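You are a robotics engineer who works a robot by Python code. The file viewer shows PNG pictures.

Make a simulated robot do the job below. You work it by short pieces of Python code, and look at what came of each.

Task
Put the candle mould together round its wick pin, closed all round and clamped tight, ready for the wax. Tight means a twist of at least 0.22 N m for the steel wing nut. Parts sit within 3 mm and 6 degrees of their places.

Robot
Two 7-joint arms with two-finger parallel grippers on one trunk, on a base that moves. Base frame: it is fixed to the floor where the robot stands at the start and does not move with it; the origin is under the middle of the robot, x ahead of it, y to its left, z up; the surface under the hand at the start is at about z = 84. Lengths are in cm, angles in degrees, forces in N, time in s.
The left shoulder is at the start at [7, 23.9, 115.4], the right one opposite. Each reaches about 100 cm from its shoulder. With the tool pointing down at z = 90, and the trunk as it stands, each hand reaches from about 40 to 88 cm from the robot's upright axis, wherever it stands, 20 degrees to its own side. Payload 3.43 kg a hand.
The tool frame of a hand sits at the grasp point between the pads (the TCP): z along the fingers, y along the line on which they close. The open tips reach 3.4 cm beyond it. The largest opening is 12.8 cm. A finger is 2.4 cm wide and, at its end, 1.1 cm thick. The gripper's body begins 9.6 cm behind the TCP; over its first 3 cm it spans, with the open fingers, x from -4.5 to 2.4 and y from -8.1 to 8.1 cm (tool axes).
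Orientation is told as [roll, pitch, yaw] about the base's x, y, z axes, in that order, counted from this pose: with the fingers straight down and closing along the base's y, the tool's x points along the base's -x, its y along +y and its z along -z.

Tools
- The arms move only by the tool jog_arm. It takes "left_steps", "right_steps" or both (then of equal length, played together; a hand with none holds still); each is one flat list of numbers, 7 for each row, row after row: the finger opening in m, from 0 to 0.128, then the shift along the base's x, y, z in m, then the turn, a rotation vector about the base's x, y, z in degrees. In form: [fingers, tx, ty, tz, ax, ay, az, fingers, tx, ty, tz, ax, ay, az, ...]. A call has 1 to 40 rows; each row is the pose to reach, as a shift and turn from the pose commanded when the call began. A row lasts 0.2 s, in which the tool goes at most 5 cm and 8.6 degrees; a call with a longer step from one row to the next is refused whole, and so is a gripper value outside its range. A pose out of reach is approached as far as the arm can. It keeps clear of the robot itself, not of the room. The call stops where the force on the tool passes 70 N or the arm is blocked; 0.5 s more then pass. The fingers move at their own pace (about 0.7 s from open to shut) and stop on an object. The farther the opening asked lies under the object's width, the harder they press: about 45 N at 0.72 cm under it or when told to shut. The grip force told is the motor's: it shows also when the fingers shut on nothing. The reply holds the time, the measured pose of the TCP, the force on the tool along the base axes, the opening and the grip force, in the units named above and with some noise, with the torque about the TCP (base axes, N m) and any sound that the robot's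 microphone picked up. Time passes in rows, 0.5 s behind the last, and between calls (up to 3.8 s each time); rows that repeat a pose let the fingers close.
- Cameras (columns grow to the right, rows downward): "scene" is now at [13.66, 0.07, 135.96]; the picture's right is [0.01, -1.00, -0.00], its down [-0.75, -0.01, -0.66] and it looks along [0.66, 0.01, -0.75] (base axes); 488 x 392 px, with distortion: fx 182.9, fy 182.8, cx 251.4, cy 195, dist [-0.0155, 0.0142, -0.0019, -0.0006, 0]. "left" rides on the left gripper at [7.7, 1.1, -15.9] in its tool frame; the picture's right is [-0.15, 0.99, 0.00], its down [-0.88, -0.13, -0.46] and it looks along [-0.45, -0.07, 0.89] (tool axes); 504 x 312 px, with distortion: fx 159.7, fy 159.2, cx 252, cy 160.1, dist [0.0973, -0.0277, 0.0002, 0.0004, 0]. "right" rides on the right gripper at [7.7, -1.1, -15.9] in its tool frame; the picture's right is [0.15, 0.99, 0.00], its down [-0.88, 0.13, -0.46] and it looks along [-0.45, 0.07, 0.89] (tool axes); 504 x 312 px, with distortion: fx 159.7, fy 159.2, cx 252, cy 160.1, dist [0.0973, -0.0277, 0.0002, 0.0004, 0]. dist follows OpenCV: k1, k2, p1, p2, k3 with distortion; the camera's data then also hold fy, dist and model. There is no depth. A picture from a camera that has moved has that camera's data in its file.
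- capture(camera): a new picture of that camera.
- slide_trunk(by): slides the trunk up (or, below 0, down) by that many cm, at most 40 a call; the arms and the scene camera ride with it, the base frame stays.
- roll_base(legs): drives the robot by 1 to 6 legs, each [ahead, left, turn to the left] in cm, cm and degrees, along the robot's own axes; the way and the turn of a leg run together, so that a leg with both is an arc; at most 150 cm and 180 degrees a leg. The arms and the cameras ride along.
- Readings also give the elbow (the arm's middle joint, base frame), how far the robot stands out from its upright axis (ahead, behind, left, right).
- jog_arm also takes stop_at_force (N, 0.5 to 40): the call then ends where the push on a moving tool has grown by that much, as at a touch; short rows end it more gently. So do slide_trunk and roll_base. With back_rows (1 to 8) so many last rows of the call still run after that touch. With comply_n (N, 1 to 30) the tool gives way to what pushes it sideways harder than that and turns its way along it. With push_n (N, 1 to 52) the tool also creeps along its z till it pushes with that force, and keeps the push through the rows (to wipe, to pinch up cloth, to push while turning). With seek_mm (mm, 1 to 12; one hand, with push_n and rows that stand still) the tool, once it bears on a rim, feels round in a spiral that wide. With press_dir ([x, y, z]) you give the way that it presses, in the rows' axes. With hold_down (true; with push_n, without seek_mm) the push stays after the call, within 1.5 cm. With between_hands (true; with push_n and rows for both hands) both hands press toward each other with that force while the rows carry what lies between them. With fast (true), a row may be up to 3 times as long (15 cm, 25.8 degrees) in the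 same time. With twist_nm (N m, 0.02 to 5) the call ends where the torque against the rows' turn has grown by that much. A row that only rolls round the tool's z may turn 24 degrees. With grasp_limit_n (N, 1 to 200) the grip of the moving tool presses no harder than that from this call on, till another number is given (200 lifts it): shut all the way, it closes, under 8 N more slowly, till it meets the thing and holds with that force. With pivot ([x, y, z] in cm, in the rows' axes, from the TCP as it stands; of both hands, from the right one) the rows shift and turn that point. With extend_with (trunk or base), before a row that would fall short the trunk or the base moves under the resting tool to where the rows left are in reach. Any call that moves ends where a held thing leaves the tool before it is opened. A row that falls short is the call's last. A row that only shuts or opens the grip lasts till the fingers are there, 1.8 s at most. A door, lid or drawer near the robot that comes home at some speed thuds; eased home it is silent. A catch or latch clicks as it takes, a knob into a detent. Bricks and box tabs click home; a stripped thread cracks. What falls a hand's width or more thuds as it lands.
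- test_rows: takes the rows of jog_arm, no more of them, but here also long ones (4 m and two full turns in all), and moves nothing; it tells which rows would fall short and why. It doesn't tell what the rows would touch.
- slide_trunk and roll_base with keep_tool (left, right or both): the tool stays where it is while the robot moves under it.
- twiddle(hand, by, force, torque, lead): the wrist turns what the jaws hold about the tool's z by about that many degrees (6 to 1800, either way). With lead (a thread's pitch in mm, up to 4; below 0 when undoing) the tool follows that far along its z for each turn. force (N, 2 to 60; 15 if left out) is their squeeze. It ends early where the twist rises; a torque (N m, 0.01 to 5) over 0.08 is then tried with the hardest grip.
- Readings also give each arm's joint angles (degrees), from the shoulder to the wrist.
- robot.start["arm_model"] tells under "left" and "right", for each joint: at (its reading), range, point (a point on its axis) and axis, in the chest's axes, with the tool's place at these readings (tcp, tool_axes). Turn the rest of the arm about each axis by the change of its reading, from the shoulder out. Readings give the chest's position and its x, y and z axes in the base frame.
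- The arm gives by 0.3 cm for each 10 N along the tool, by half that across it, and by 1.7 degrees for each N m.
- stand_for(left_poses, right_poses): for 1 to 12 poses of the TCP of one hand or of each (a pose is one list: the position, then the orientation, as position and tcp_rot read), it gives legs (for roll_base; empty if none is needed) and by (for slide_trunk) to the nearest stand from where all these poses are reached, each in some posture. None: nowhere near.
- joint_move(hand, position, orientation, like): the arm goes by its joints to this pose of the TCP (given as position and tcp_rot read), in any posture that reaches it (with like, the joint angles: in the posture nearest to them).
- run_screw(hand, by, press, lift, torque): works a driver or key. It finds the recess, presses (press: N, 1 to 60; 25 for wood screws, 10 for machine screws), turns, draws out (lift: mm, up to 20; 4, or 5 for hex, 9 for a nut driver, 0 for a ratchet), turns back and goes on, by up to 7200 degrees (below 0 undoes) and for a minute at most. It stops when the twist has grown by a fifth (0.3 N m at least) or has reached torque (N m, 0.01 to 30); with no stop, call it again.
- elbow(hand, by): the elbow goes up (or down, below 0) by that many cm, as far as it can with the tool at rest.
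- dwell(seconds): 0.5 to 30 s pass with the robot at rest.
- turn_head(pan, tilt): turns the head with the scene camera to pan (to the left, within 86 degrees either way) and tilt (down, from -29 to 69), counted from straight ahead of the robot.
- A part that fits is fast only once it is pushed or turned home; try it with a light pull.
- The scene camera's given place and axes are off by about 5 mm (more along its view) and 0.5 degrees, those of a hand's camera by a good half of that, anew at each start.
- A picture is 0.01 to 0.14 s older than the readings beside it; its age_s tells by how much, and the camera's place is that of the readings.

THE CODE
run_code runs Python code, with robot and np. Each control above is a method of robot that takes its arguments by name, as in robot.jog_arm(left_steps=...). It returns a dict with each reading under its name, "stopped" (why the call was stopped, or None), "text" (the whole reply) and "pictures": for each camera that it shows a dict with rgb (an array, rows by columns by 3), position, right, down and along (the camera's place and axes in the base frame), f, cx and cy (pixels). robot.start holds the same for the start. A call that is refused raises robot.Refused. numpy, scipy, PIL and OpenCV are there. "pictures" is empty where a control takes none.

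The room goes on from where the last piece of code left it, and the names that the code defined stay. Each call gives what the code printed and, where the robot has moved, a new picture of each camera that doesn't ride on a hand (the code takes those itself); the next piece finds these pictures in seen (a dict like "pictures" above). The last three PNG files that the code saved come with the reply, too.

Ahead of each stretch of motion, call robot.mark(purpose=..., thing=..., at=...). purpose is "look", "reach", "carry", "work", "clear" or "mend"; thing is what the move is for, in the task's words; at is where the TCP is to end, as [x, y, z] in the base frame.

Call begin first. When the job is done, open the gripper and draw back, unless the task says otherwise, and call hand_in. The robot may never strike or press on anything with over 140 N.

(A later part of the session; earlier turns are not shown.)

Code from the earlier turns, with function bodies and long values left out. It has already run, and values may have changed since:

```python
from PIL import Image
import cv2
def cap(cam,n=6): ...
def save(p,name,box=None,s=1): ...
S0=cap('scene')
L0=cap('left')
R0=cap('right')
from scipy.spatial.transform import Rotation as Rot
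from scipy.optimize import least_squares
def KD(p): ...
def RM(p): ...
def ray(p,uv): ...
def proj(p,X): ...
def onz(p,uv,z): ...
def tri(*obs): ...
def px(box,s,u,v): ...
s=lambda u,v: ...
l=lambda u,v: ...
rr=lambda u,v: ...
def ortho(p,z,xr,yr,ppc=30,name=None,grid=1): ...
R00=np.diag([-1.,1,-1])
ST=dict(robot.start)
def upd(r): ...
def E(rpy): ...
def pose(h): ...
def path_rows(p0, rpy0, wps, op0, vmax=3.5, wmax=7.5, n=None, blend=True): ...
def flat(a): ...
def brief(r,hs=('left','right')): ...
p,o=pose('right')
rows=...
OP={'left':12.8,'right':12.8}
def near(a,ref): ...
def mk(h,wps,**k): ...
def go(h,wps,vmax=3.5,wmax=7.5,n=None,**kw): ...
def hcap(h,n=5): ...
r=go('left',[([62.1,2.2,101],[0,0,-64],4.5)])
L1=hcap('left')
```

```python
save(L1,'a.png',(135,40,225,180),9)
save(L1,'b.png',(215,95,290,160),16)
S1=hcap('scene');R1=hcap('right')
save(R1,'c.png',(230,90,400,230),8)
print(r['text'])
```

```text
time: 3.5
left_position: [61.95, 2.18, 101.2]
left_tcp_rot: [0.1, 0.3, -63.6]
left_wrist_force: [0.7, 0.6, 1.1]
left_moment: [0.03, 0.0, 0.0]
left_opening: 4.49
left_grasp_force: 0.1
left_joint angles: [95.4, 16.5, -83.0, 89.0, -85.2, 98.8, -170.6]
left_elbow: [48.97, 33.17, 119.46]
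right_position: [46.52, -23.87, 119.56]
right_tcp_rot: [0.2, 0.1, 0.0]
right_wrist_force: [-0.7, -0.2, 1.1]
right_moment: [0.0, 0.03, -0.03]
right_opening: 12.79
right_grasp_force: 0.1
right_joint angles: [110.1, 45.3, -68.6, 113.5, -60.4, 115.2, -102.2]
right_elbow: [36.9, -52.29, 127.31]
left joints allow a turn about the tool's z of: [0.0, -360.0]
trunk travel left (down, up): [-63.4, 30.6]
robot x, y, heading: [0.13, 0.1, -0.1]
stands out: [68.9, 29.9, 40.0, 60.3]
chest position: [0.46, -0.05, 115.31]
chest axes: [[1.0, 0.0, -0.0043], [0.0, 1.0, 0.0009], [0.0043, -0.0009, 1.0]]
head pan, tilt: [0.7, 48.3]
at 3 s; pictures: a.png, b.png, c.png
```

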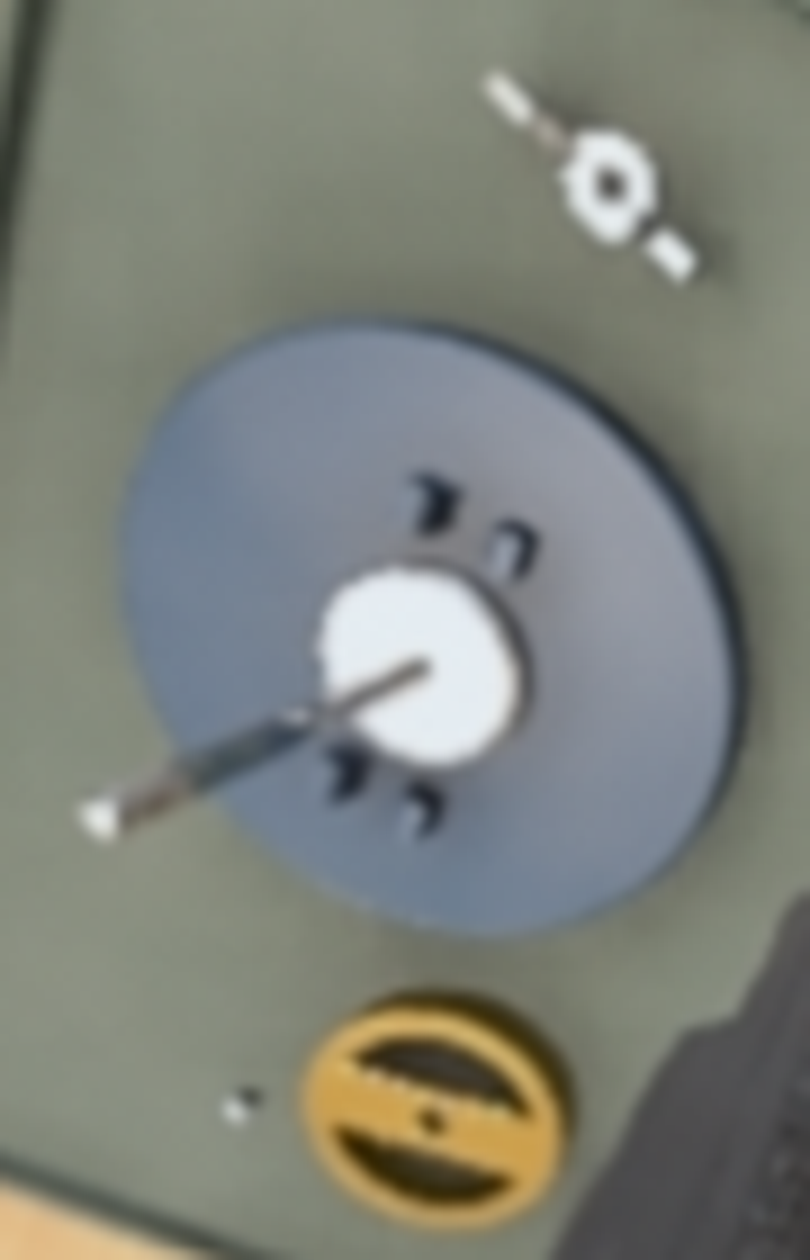

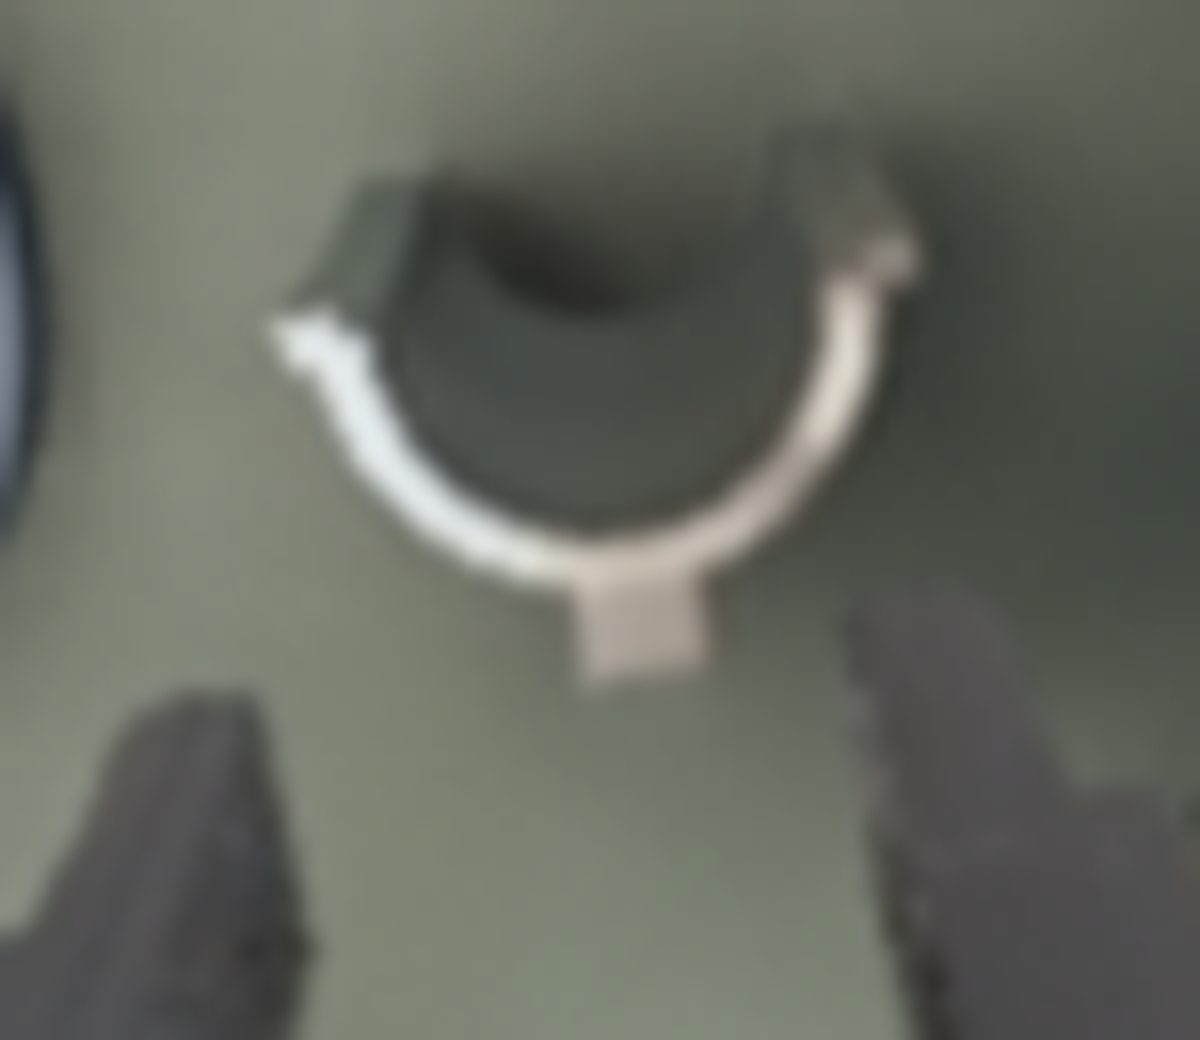

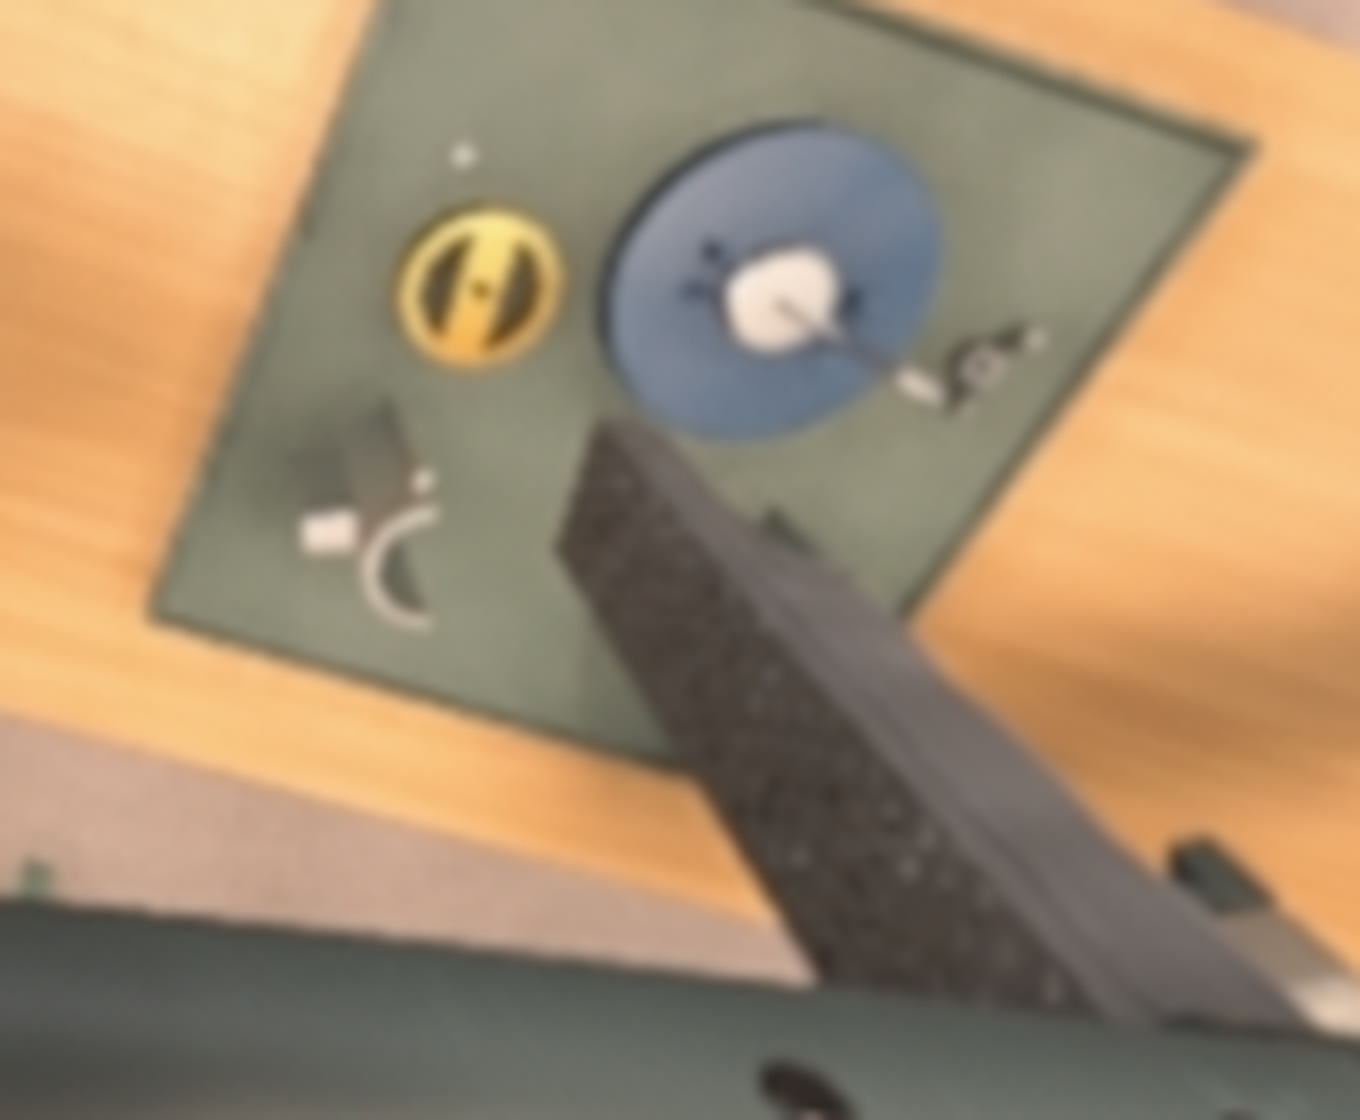

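```python
PIC={'S0':S0,'L0':L0,'R0':R0,'L1':L1}
L0['tcp'],L0['rpy']=np.array(robot.start['left_position']),np.array(robot.start['left_tcp_rot'])
R0['tcp'],R0['rpy']=np.array(robot.start['right_position']),np.array(robot.start['right_tcp_rot'])
OBS=[]
def add(pic,box,sc,sig=.3,**pts):
    for k,(u,v) in pts.items(): OBS.append((pic,k,px(box,sc,u,v),sig))
add('S0',(210,155),12,.5,foot=(497,680),cap=(884,664),nut=(172,658),peg=(963,826),w1=(135,680),w2=(194,600),Rf1=(980,360),Rh=(1055,325),Lf1=(350,292),Lh=(420,243),top=(495,418),Le1=(340,238),Le2=(283,148),Re1=(978,308),Re2=(930,203))
add('L0',(50,20),8,.3,foot=(758,388),top=(398,350),cap=(390,494),nut=(1155,423),peg=(243,297),w1=(1147,345),w2=(1136,490),Rf1=(193,765),Re1=(145,797),Re2=(300,968),Lf1=(953,790),Le1=(942,815),Le2=(1080,963))
add('R0',(255,90),10,.5,foot=(724,376),top=(912,495),cap=(347,361),nut=(977,457),peg=(328,193),w1=(1040,422),Rf1=(274,601),Re1=(290,640),Re2=(280,778),Rh=(157,665))
add('L1',(135,40),9,.3,foot=(422,667),top=(100,818),cap=(431,1120),nut=(610,186),peg=(235,1108),w1=(508,97),w2=(672,256))
add('L1',(215,95),16,.3,Lf1=(303,340),Le1=(342,338),Le2=(852,283))
def corr(p,e):
    q=dict(p); M=RM(p); U,_,Vt=np.linalg.svd(M); M=U@Vt
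    q['position']=p['position']+e[:3]@M
    M2=Rot.from_rotvec(e[3:],degrees=True).as_matrix().T@M
    q['right'],q['down'],q['along']=M2; return q
CAMOFF={'L':np.array([7.7,1.1,-15.9]),'R':np.array([7.7,-1.1,-15.9])}
def toolR(p): return E(p['rpy']).as_matrix()@R00
def t2w(p,X): return p['tcp']+np.array(X)@toolR(p).T
def w2t(p,X): return (np.array(X)-p['tcp'])@toolR(p)
for n in ['L0','L1','R0']:
    p=PIC[n]; print(n,w2t(p,p['position']),np.round(RM(p)@toolR(p),4).tolist())
EXTRA=[]
def BA(show=True):
    global CE,LM,PC
    names=sorted({o[1] for o in OBS}); names=[n for n in names if sum(o[1]==n for o in OBS)>1]
    pics=list(PIC)
    X0=np.array([tri(*[(PIC[o[0]],o[2]) for o in OBS if o[1]==n])[0] for n in names])
    def un(x):
        ce={c:x[6*i:6*i+6] for i,c in enumerate('SLR')}
        pe={n:x[18+6*i:24+6*i] for i,n in enumerate(pics)}
        lm=dict(zip(names,x[18+6*len(pics):].reshape(-1,3)))
        return ce,pe,lm,{n:corr(PIC[n],ce[n[0]]+pe[n]) for n in pics}
    def f(x):
        ce,pe,lm,pc=un(x); res=[]
        res+=[ce['S']/[.5,.5,.8,.5,.5,.5],ce['L']/[.3,.3,.4,.3,.3,.3],ce['R']/[.3,.3,.4,.3,.3,.3]]
        for n in pics: res.append(pe[n]/[.03,.03,.03,.06,.06,.06])
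        for pic,k,uv,sig in OBS:
            if k in lm: res.append((proj(pc[pic],lm[k])-uv)/sig)
        res.append((lm['foot']-lm['top'])[:2]/.04)
        for g in EXTRA: res.append(np.ravel(g(lm,pc,ce)))
        return np.concatenate(res)
    sol=least_squares(f,np.r_[np.zeros(18+6*len(pics)),X0.ravel()],loss='soft_l1')
    CE,pe,LM,PC=un(sol.x)
    sd=np.sqrt(np.diag(np.linalg.inv(sol.jac.T@sol.jac)))
    if show:
        print('cost',sol.cost,len(sol.fun)-len(sol.x))
        for i,c in enumerate('SLR'): print(c,CE[c],sd[6*i:6*i+6])
        for i,n in enumerate(names):
            print(n,LM[n],sd[18+6*len(pics)+3*i:][:3],' '.join('%s:%.1f'%(o[0],np.linalg.norm(proj(PC[o[0]],LM[n])-o[2])) for o in OBS if o[1]==n))
BA()
def draw(p,name,box,sc,lines=(),pts=(),col=(255,0,0)):
    im=np.array(Image.fromarray(p['rgb']).crop(box).resize(((box[2]-box[0])*sc,(box[3]-box[1])*sc),Image.LANCZOS))
    T=lambda X:((proj(p,np.array(X).reshape(-1,3))+.5-np.array(box[:2]))*sc)
    for ln in lines: cv2.polylines(im,[np.round(T(ln)*16).astype(np.int32)],False,col,1,cv2.LINE_AA,4)
    for X in pts: cv2.drawMarker(im,tuple(int(a) for a in T(X)[0]),(0,255,255),cv2.MARKER_CROSS,12)
    Image.fromarray(im).save(name)
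def fing(p,op):
    out=[]
    for sg in(1,-1):
        y=sg*op/2;y2=sg*(op/2+1.1)
        out.append(t2w(p,[[1.2,y,-3],[1.2,y,3.4],[-1.2,y,3.4],[-1.2,y,-3]])); out.append(t2w(p,[[1.2,y,3.4],[1.2,y2,3.4],[1.2,y2,2]]))
    return out
draw(PC['L1'],'a.png',(200,95,310,205),10,fing(L1,4.49))
draw(PC['L0'],'b.png',(160,110,350,205),7,fing(L0,12.8))
```

```text
L0 [  7.64   1.11 -15.65] [[-0.1465, 0.9893, -0.0018], [-0.881, -0.1313, -0.4545], [-0.4498, -0.065, 0.8908]]
L1 [  7.67   1.09 -15.71] [[-0.1488, 0.9889, 0.001], [-0.88, -0.1319, -0.4565], [-0.4513, -0.069, 0.8897]]
R0 [  7.72  -1.2  -15.82] [[0.1451, 0.9895, 0.0011], [-0.8816, 0.1298, -0.4538], [-0.4491, 0.0648, 0.8911]]
cost 10.287883798548453 54
S [ 0.43  0.07  0.3  -0.1   0.4   0.17] [0.47 0.38 0.44 0.36 0.44 0.34]
L [ 0.39  0.3   0.01  0.15 -0.1  -0.31] [0.2  0.2  0.3  0.17 0.25 0.32]
R [ 0.25  0.28  0.38 -0.2   0.06  0.41] [0.33 0.31 0.4  0.31 0.25 0.37]
Le1 [59.16  4.33 94.63] [0.15 0.13 0.47] S0:0.3 L0:0.3 L1:0.3
Le2 [63.19  6.11 94.43] [0.18 0.13 0.48] S0:0.0 L0:0.0 L1:0.0
Lf1 [58.81  3.88 92.98] [0.14 0.13 0.48] S0:0.4 L0:0.2 L1:0.2
Re1 [ 56.58 -13.1   94.54] [0.18 0.23 0.44] S0:0.0 L0:0.0 R0:0.0
Re2 [ 60.91 -12.34  94.44] [0.2  0.23 0.45] S0:0.1 L0:0.1 R0:0.4
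Rf1 [ 56.15 -13.36  92.89] [0.18 0.23 0.45] S0:0.2 L0:0.0 R0:0.1
Rh [ 59.14 -16.1   91.54] [0.37 0.27 0.64] S0:0.4 R0:0.3
cap [ 50.71 -11.1   86.16] [0.15 0.22 0.5 ] S0:0.4 L0:0.1 R0:0.3 L1:0.1
foot [49.54 -0.15 86.95] [0.11 0.12 0.47] S0:0.3 L0:0.2 R0:0.1 L1:0.1
nut [51.37  9.08 85.6 ] [0.1  0.09 0.49] S0:0.0 L0:0.1 R0:0.2 L1:0.1
peg [ 46.03 -12.76  85.32] [0.16 0.23 0.49] S0:0.1 L0:0.1 R0:0.1 L1:0.1
top [49.53 -0.16 97.68] [0.1  0.12 0.4 ] S0:0.2 L0:0.1 R0:0.2 L1:0.2
w1 [49.81  9.75 86.61] [0.1  0.08 0.48] S0:0.2 L0:0.2 R0:0.0 L1:0.2
w2 [52.84  8.41 86.58] [0.1  0.09 0.5 ] S0:0.4 L0:0.2 L1:0.1
at 3 s; pictures: a.png, b.png
```

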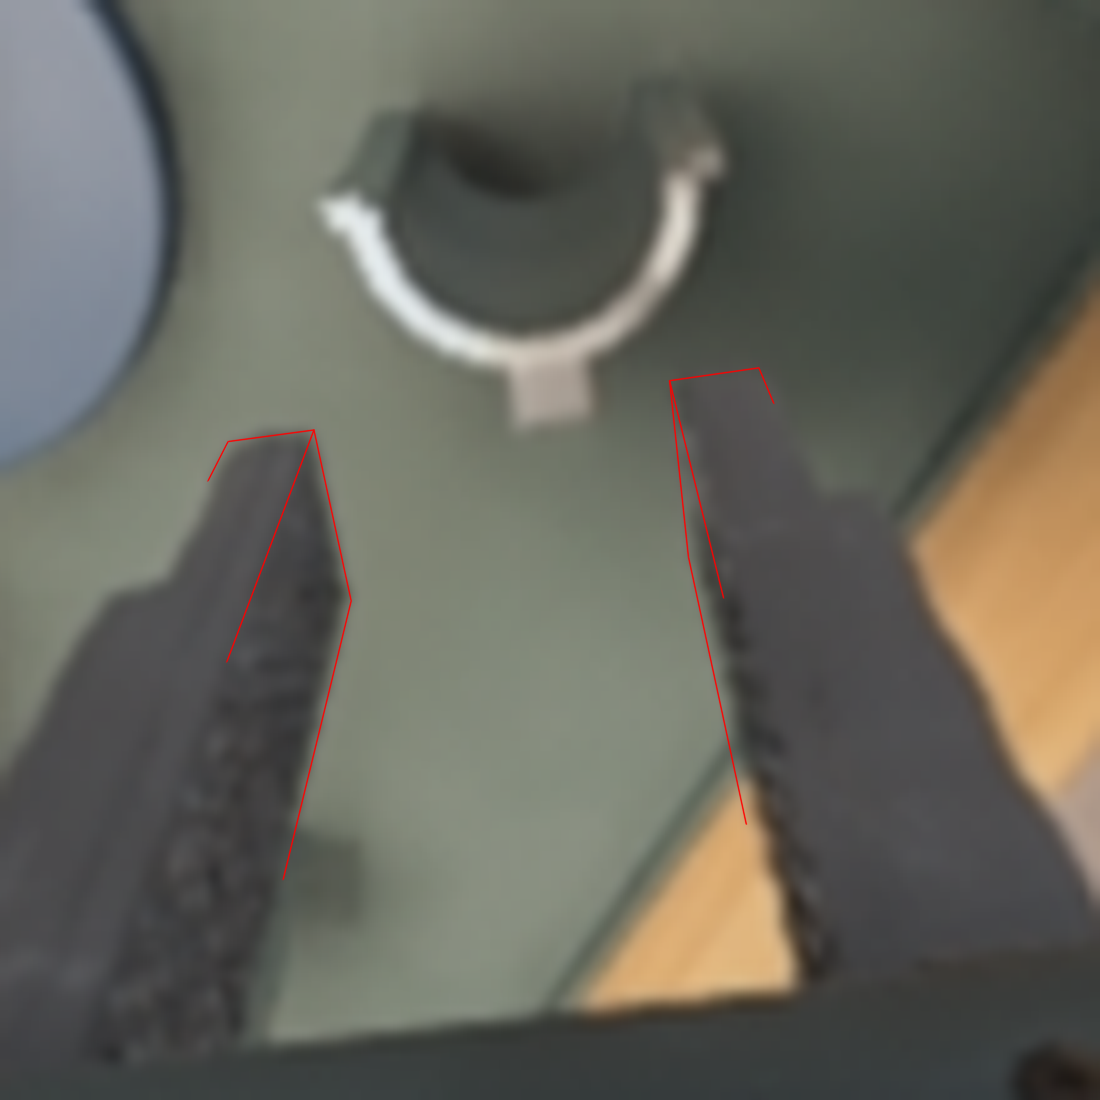

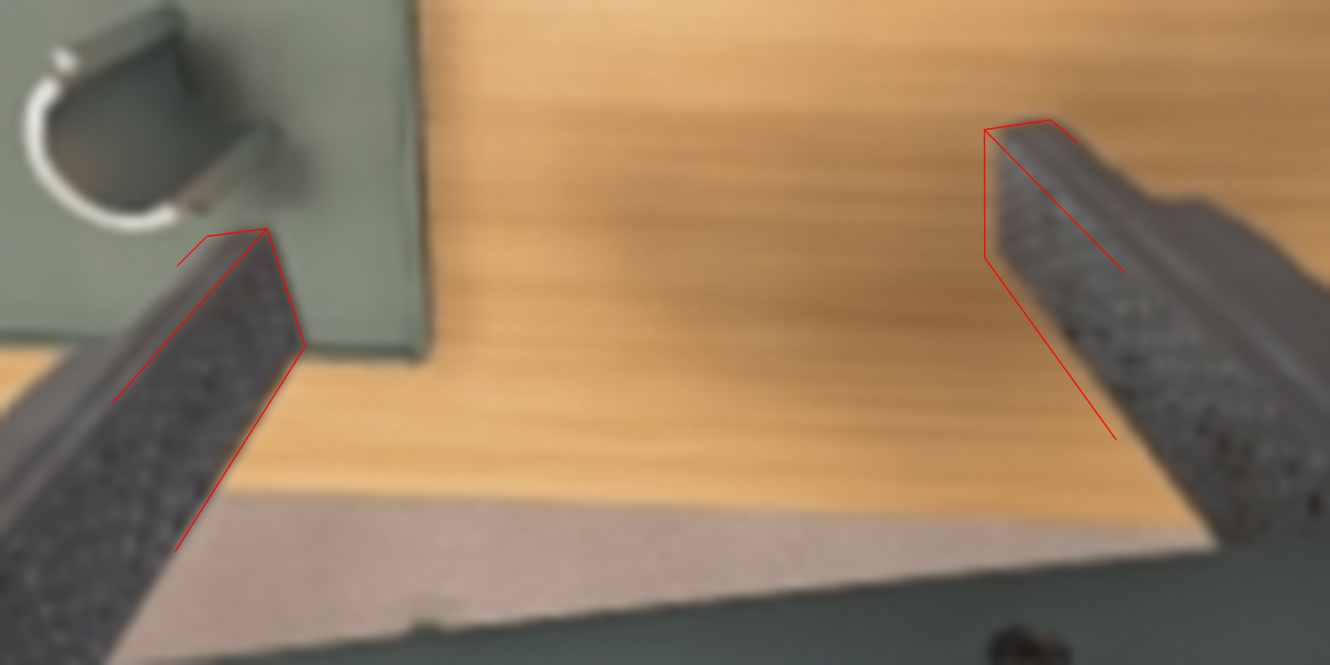

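```python
for i in range(3):
    q=robot.capture(camera='left'); print(q['pictures']['left']['position'],q['pictures']['left']['along'].tolist(),q.get('left_position'))
print(R1['position'],R0['position'],S1['position'],S0['position'])
FO=[('L0',[1.2,-6.45,3.4],px((160,110),7,267,230)),('L0',[-1.2,-6.45,3.4],px((160,110),7,302,345)),('L0',[1.2,6.45,3.4],px((160,110),7,994,129)),('L0',[-1.2,6.45,3.4],px((160,110),7,998,256)),
('L1',[1.2,-2.3,3.4],px((200,95),10,312,431)),('L1',[-1.2,-2.3,3.4],px((200,95),10,346,598)),('L1',[1.2,2.3,3.4],px((200,95),10,679,378))]
EXTRA[:]=[lambda lm,pc,ce:[(proj(pc[n],t2w(PIC[n],X))-uv)/.5 for n,X,uv in FO]]
BA()
a=ortho(PC['L1'],LM['Le1'][2]-.1,(56,66),(-1,9),70);b=ortho(PC['L0'],LM['Le1'][2]-.1,(56,66),(-1,9),70)
Image.fromarray(np.hstack([a,b])).save('a.png')
z=LM['foot'][2]
a=ortho(PC['L1'],z,(45,54),(-4.5,4.5),70);b=ortho(PC['L0'],z,(45,54),(-4.5,4.5),70);c=ortho(PC['S0'],z,(45,54),(-4.5,4.5),70)
Image.fromarray(np.hstack([a,b,c])).save('b.png')
z=LM['Rh'][2]
a=ortho(PC['L1'],z,(57,66),(-1,8),70);b=ortho(PC['S0'],z,(57,66),(-1,8),70);c=ortho(PC['R0'],z,(55,64),(-19,-10),70)
Image.fromarray(np.hstack([a,b,c])).save('c.png')
```

```text
[ 59.53   9.45 116.95] [0.1382, -0.43, -0.8922] None
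[ 59.53   9.45 116.95] [0.1382, -0.43, -0.8922] None
[ 59.53   9.45 116.95] [0.1382, -0.43, -0.8922] None
[ 38.81 -25.02 135.54] [ 38.79 -24.95 135.4 ] [ 13.68  -0.03 135.86] [ 13.66   0.07 135.96]
cost 12.335215956932547 68
S [ 0.43  0.09  0.44 -0.12  0.44  0.22] [0.47 0.36 0.37 0.35 0.44 0.3 ]
L [ 0.34  0.3   0.14  0.17 -0.14 -0.24] [0.08 0.07 0.1  0.16 0.21 0.17]
R [ 0.27  0.24  0.49 -0.18  0.04  0.47] [0.28 0.27 0.37 0.29 0.25 0.34]
Le1 [59.14  4.29 94.58] [0.05 0.08 0.26] S0:0.3 L0:0.2 L1:0.2
Le2 [63.17  6.06 94.38] [0.07 0.07 0.26] S0:0.0 L0:0.0 L1:0.0
Lf1 [58.79  3.84 92.93] [0.06 0.09 0.27] S0:0.4 L0:0.2 L1:0.2
Re1 [ 56.55 -13.11  94.48] [0.09 0.17 0.24] S0:0.0 L0:0.0 R0:0.0
Re2 [ 60.87 -12.36  94.39] [0.1  0.18 0.25] S0:0.1 L0:0.1 R0:0.4
Rf1 [ 56.12 -13.37  92.84] [0.09 0.18 0.25] S0:0.2 L0:0.0 R0:0.1
Rh [ 59.11 -16.11  91.49] [0.33 0.22 0.51] S0:0.4 R0:0.3
cap [ 50.69 -11.1   86.12] [0.09 0.16 0.3 ] S0:0.4 L0:0.0 R0:0.4 L1:0.1
foot [49.54 -0.17 86.91] [0.07 0.08 0.26] S0:0.3 L0:0.2 R0:0.1 L1:0.1
nut [51.38  9.03 85.57] [0.07 0.06 0.27] S0:0.0 L0:0.1 R0:0.2 L1:0.1
peg [ 46.02 -12.76  85.28] [0.11 0.16 0.29] S0:0.1 L0:0.1 R0:0.2 L1:0.1
top [49.53 -0.18 97.62] [0.07 0.08 0.18] S0:0.2 L0:0.1 R0:0.2 L1:0.2
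w1 [49.82  9.7  86.57] [0.08 0.06 0.26] S0:0.2 L0:0.2 R0:0.1 L1:0.2
w2 [52.85  8.36 86.54] [0.07 0.06 0.29] S0:0.4 L0:0.2 L1:0.1
at 3 s; pictures: a.png, b.png, c.png
```

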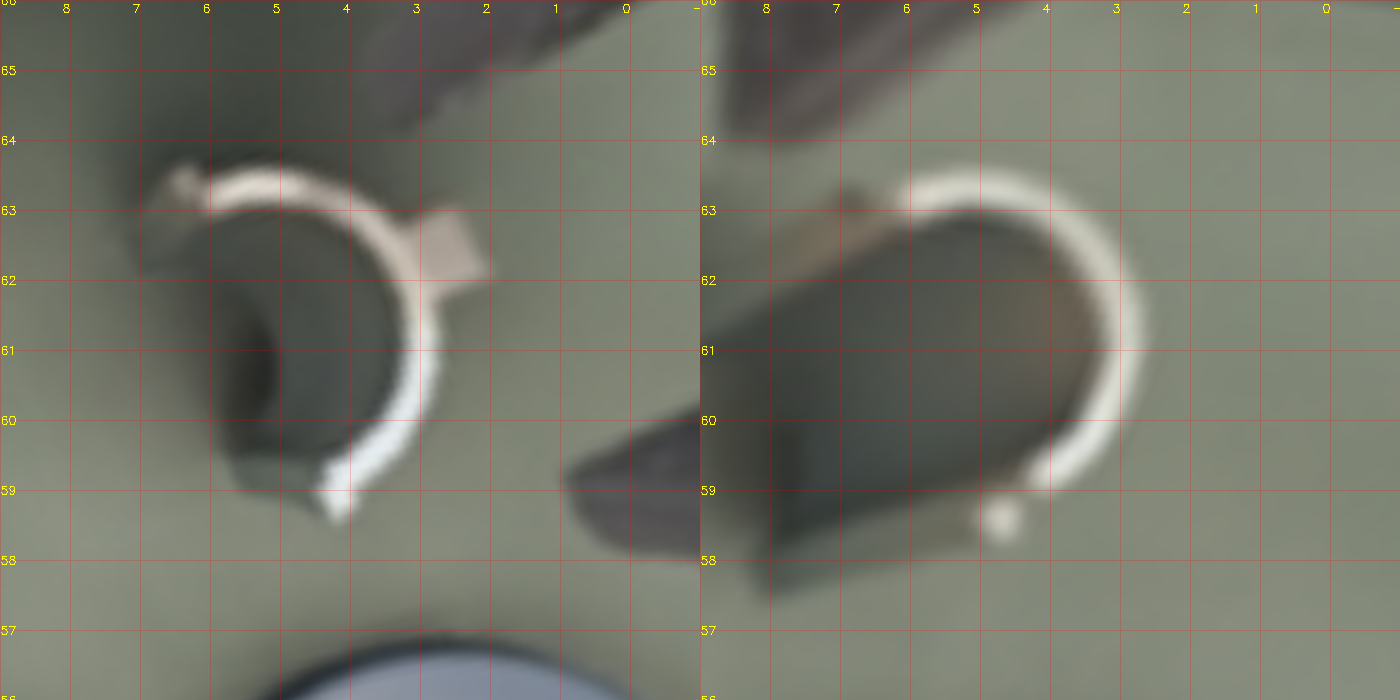

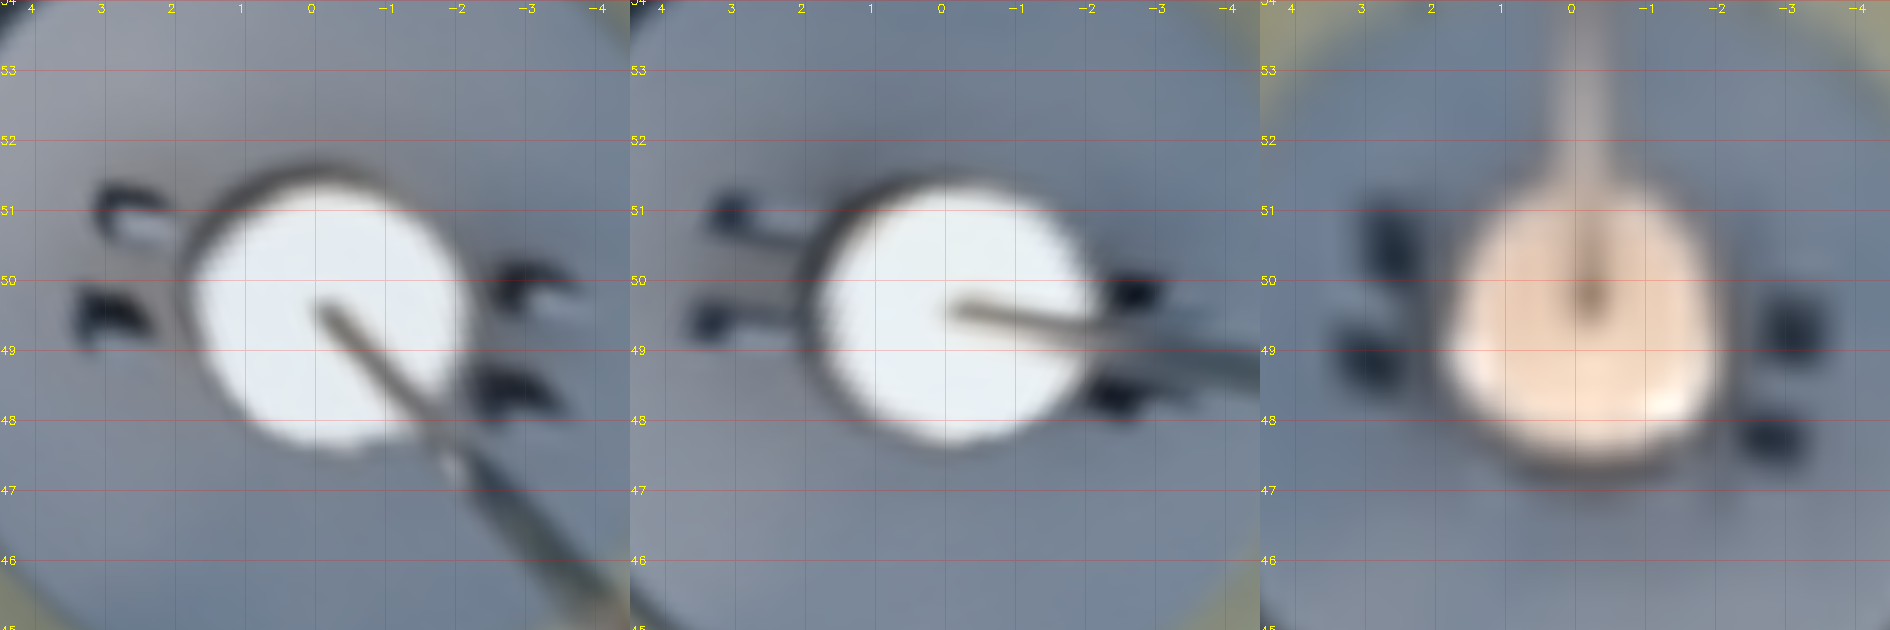

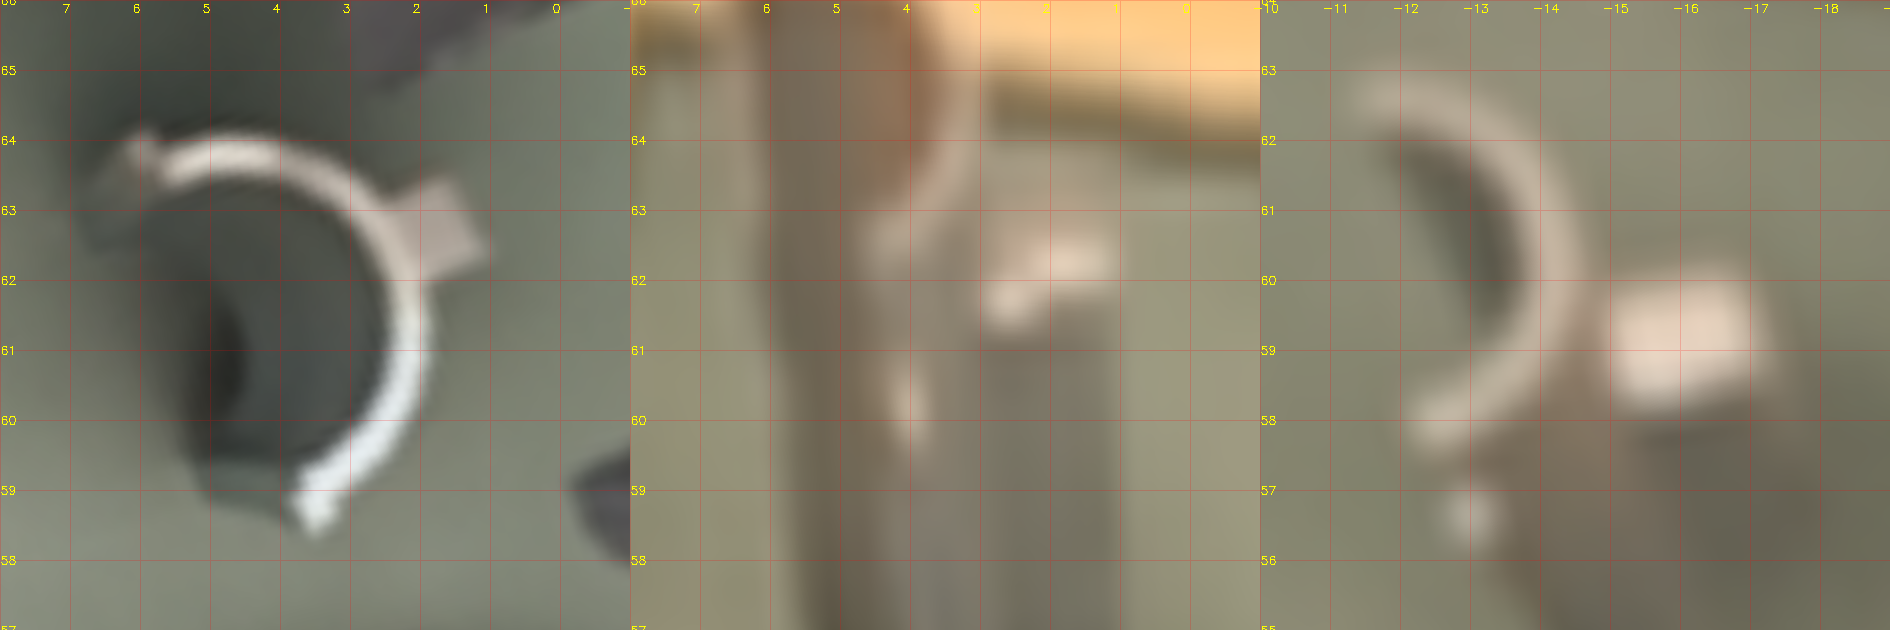

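```python
def circ(c,r,z,a0=0,a1=360,n=60):
    a=np.radians(np.linspace(a0,a1,n)); return np.c_[c[0]+r*np.cos(a),c[1]+r*np.sin(a),np.full(n,z)]
SH=dict(ri=2.0,ro=2.4,rf=2.9,tf=.4,H=10.,Hf=8.45,Hh=7.1,rh=4.3,th=1.2)
def shell_local():
    g=SH;L=[]
    for z in(0,g['H']):
        L.append(np.vstack([circ((0,0),g['ri'],z,-90,90),circ((0,0),g['ro'],z,90,-90),circ((0,0),g['ri'],z,-90,-90,1)]))
    for s_ in(1,-1):
        L.append(np.array([[0,s_*g['ri'],g['H']],[0,s_*g['ri'],0],[0,s_*g['rf'],0],[0,s_*g['rf'],g['Hf']],[g['tf'],s_*g['rf'],g['Hf']],[g['tf'],s_*g['ro'],g['Hf']],[0,s_*g['ro'],g['Hf']],[0,s_*g['rf'],g['Hf']]]))
    t=g['th']/2
    L.append(np.array([[g['ro'],t,g['Hh']],[g['rh'],t,g['Hh']],[g['rh'],-t,g['Hh']],[g['ro'],-t,g['Hh']]]))
    return L
def shell(c,yaw,R=None):
    R=E([0,0,yaw]).as_matrix() if R is None else R
    return [l_@R.T+np.array(c) for l_ in shell_local()]
m=shell([61.17,5.2,84.42],-66.3)+shell([58.7,-12.7,84.42],-80)
draw(PC['L1'],'a.png',(215,95,290,160),14,m)
draw(PC['L0'],'b.png',(55,95,210,150),10,m)
draw(PC['S0'],'c.png',(225,160,305,210),16,m)
```

```text
at 3 s; pictures: a.png, b.png, c.png
```

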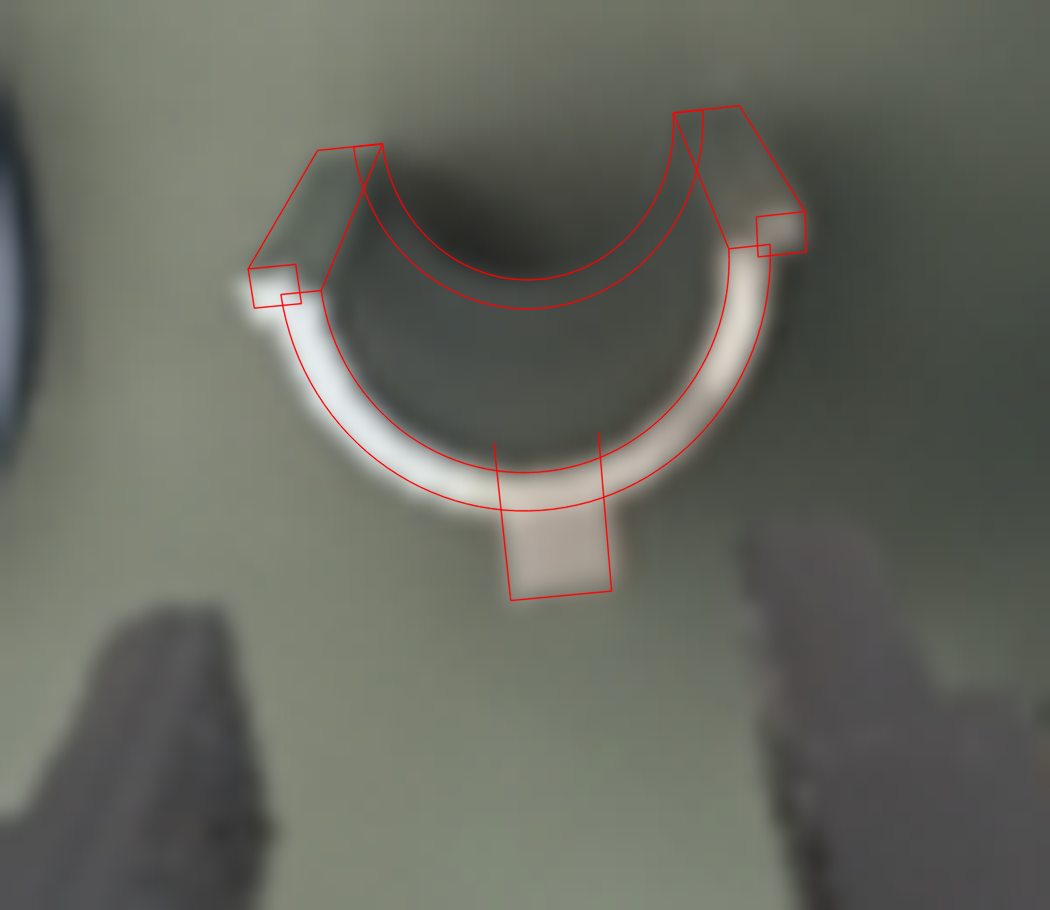

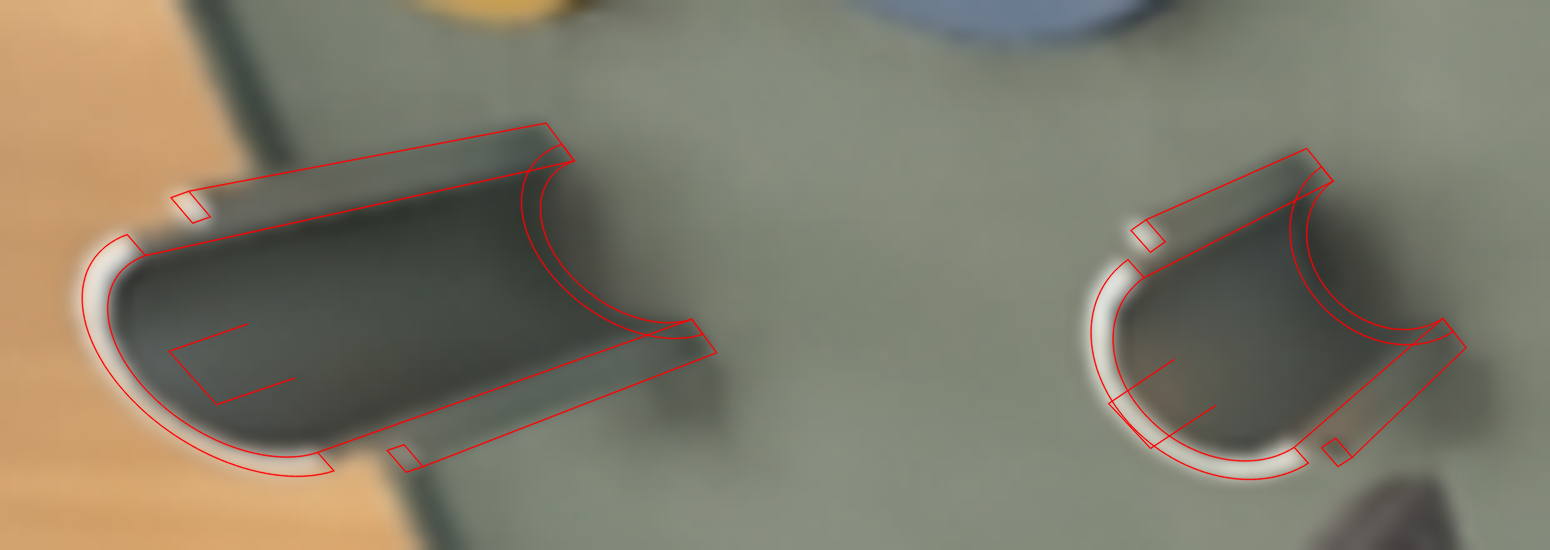

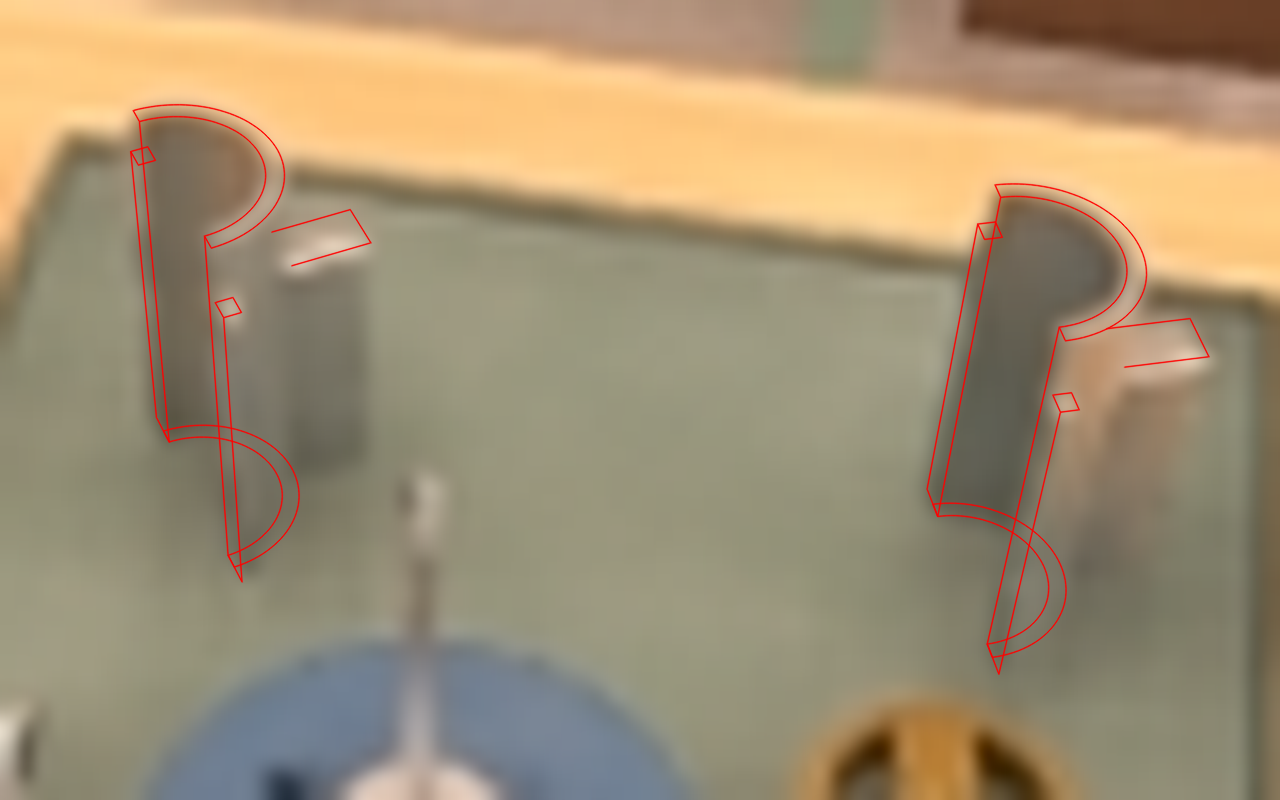

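```python
SH['Hh']=6.9
def dirv(a): return np.array([np.cos(np.radians(a)),np.sin(np.radians(a)),0])
g=np.array([61.17,5.16,90.3])+3.9*dirv(-66.3)
for yaw in(-66.3,-65,-63.6):
    wps=[(g+[0,0,7],[0,0,yaw],3.5),(g,[0,0,yaw],3.5)]
    t=robot.test_rows(left_steps=flat(mk('left',wps,vmax=2)))['text'];print(yaw,t)
    if t.startswith('every'):break
robot.mark(purpose='reach',thing='first half of the mould',at=list(g))
r=go('left',wps,vmax=2)
L2=hcap('left');PIC['L2']=L2
draw(corr(L2,CE['L']),'a.png',(190,90,320,210),8,shell([61.17,5.16,84.42],-66.3)+fing(L2,3.5))
save(L2,'b.png',(70,10,230,220),6)
print(w2t(L2,L2['position']))
```

```text
-66.3 left hand would fall short: row 2, 3, 4, 5, 6, 7, 8 (row 2: joint 7 at its end (1 is at the shoulder); short by 0.3 cm and 0.0 degrees; another posture of the arm reaches the last pose; with extend_with the robot looks for a place from which the rows are in reach)
-65 left hand would fall short: row 4, 5, 6, 7, 8 (row 4: joint 7 at its end (1 is at the shoulder); short by 1.8 cm and 1.0 degrees; another posture of the arm reaches the last pose; with extend_with the robot looks for a place from which the rows are in reach)
-63.6 every row is in reach
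t 5.5 stopped: None
left [62.69, 1.59, 90.08] [-0.2, -0.1, -63.8] F [-0.6, 0.1, -0.4] M [0.04, 0.01, 0.0] op 3.7 g 0.1 q [86.9, 16.4, -87.3, 88.9, -93.0, 91.5, -171.4]
  > left joints allow a turn about the tool's z of: [0.0, -350.0]
[  7.73   1.1  -15.84]
at 6 s; pictures: scene, a.png, b.png
```

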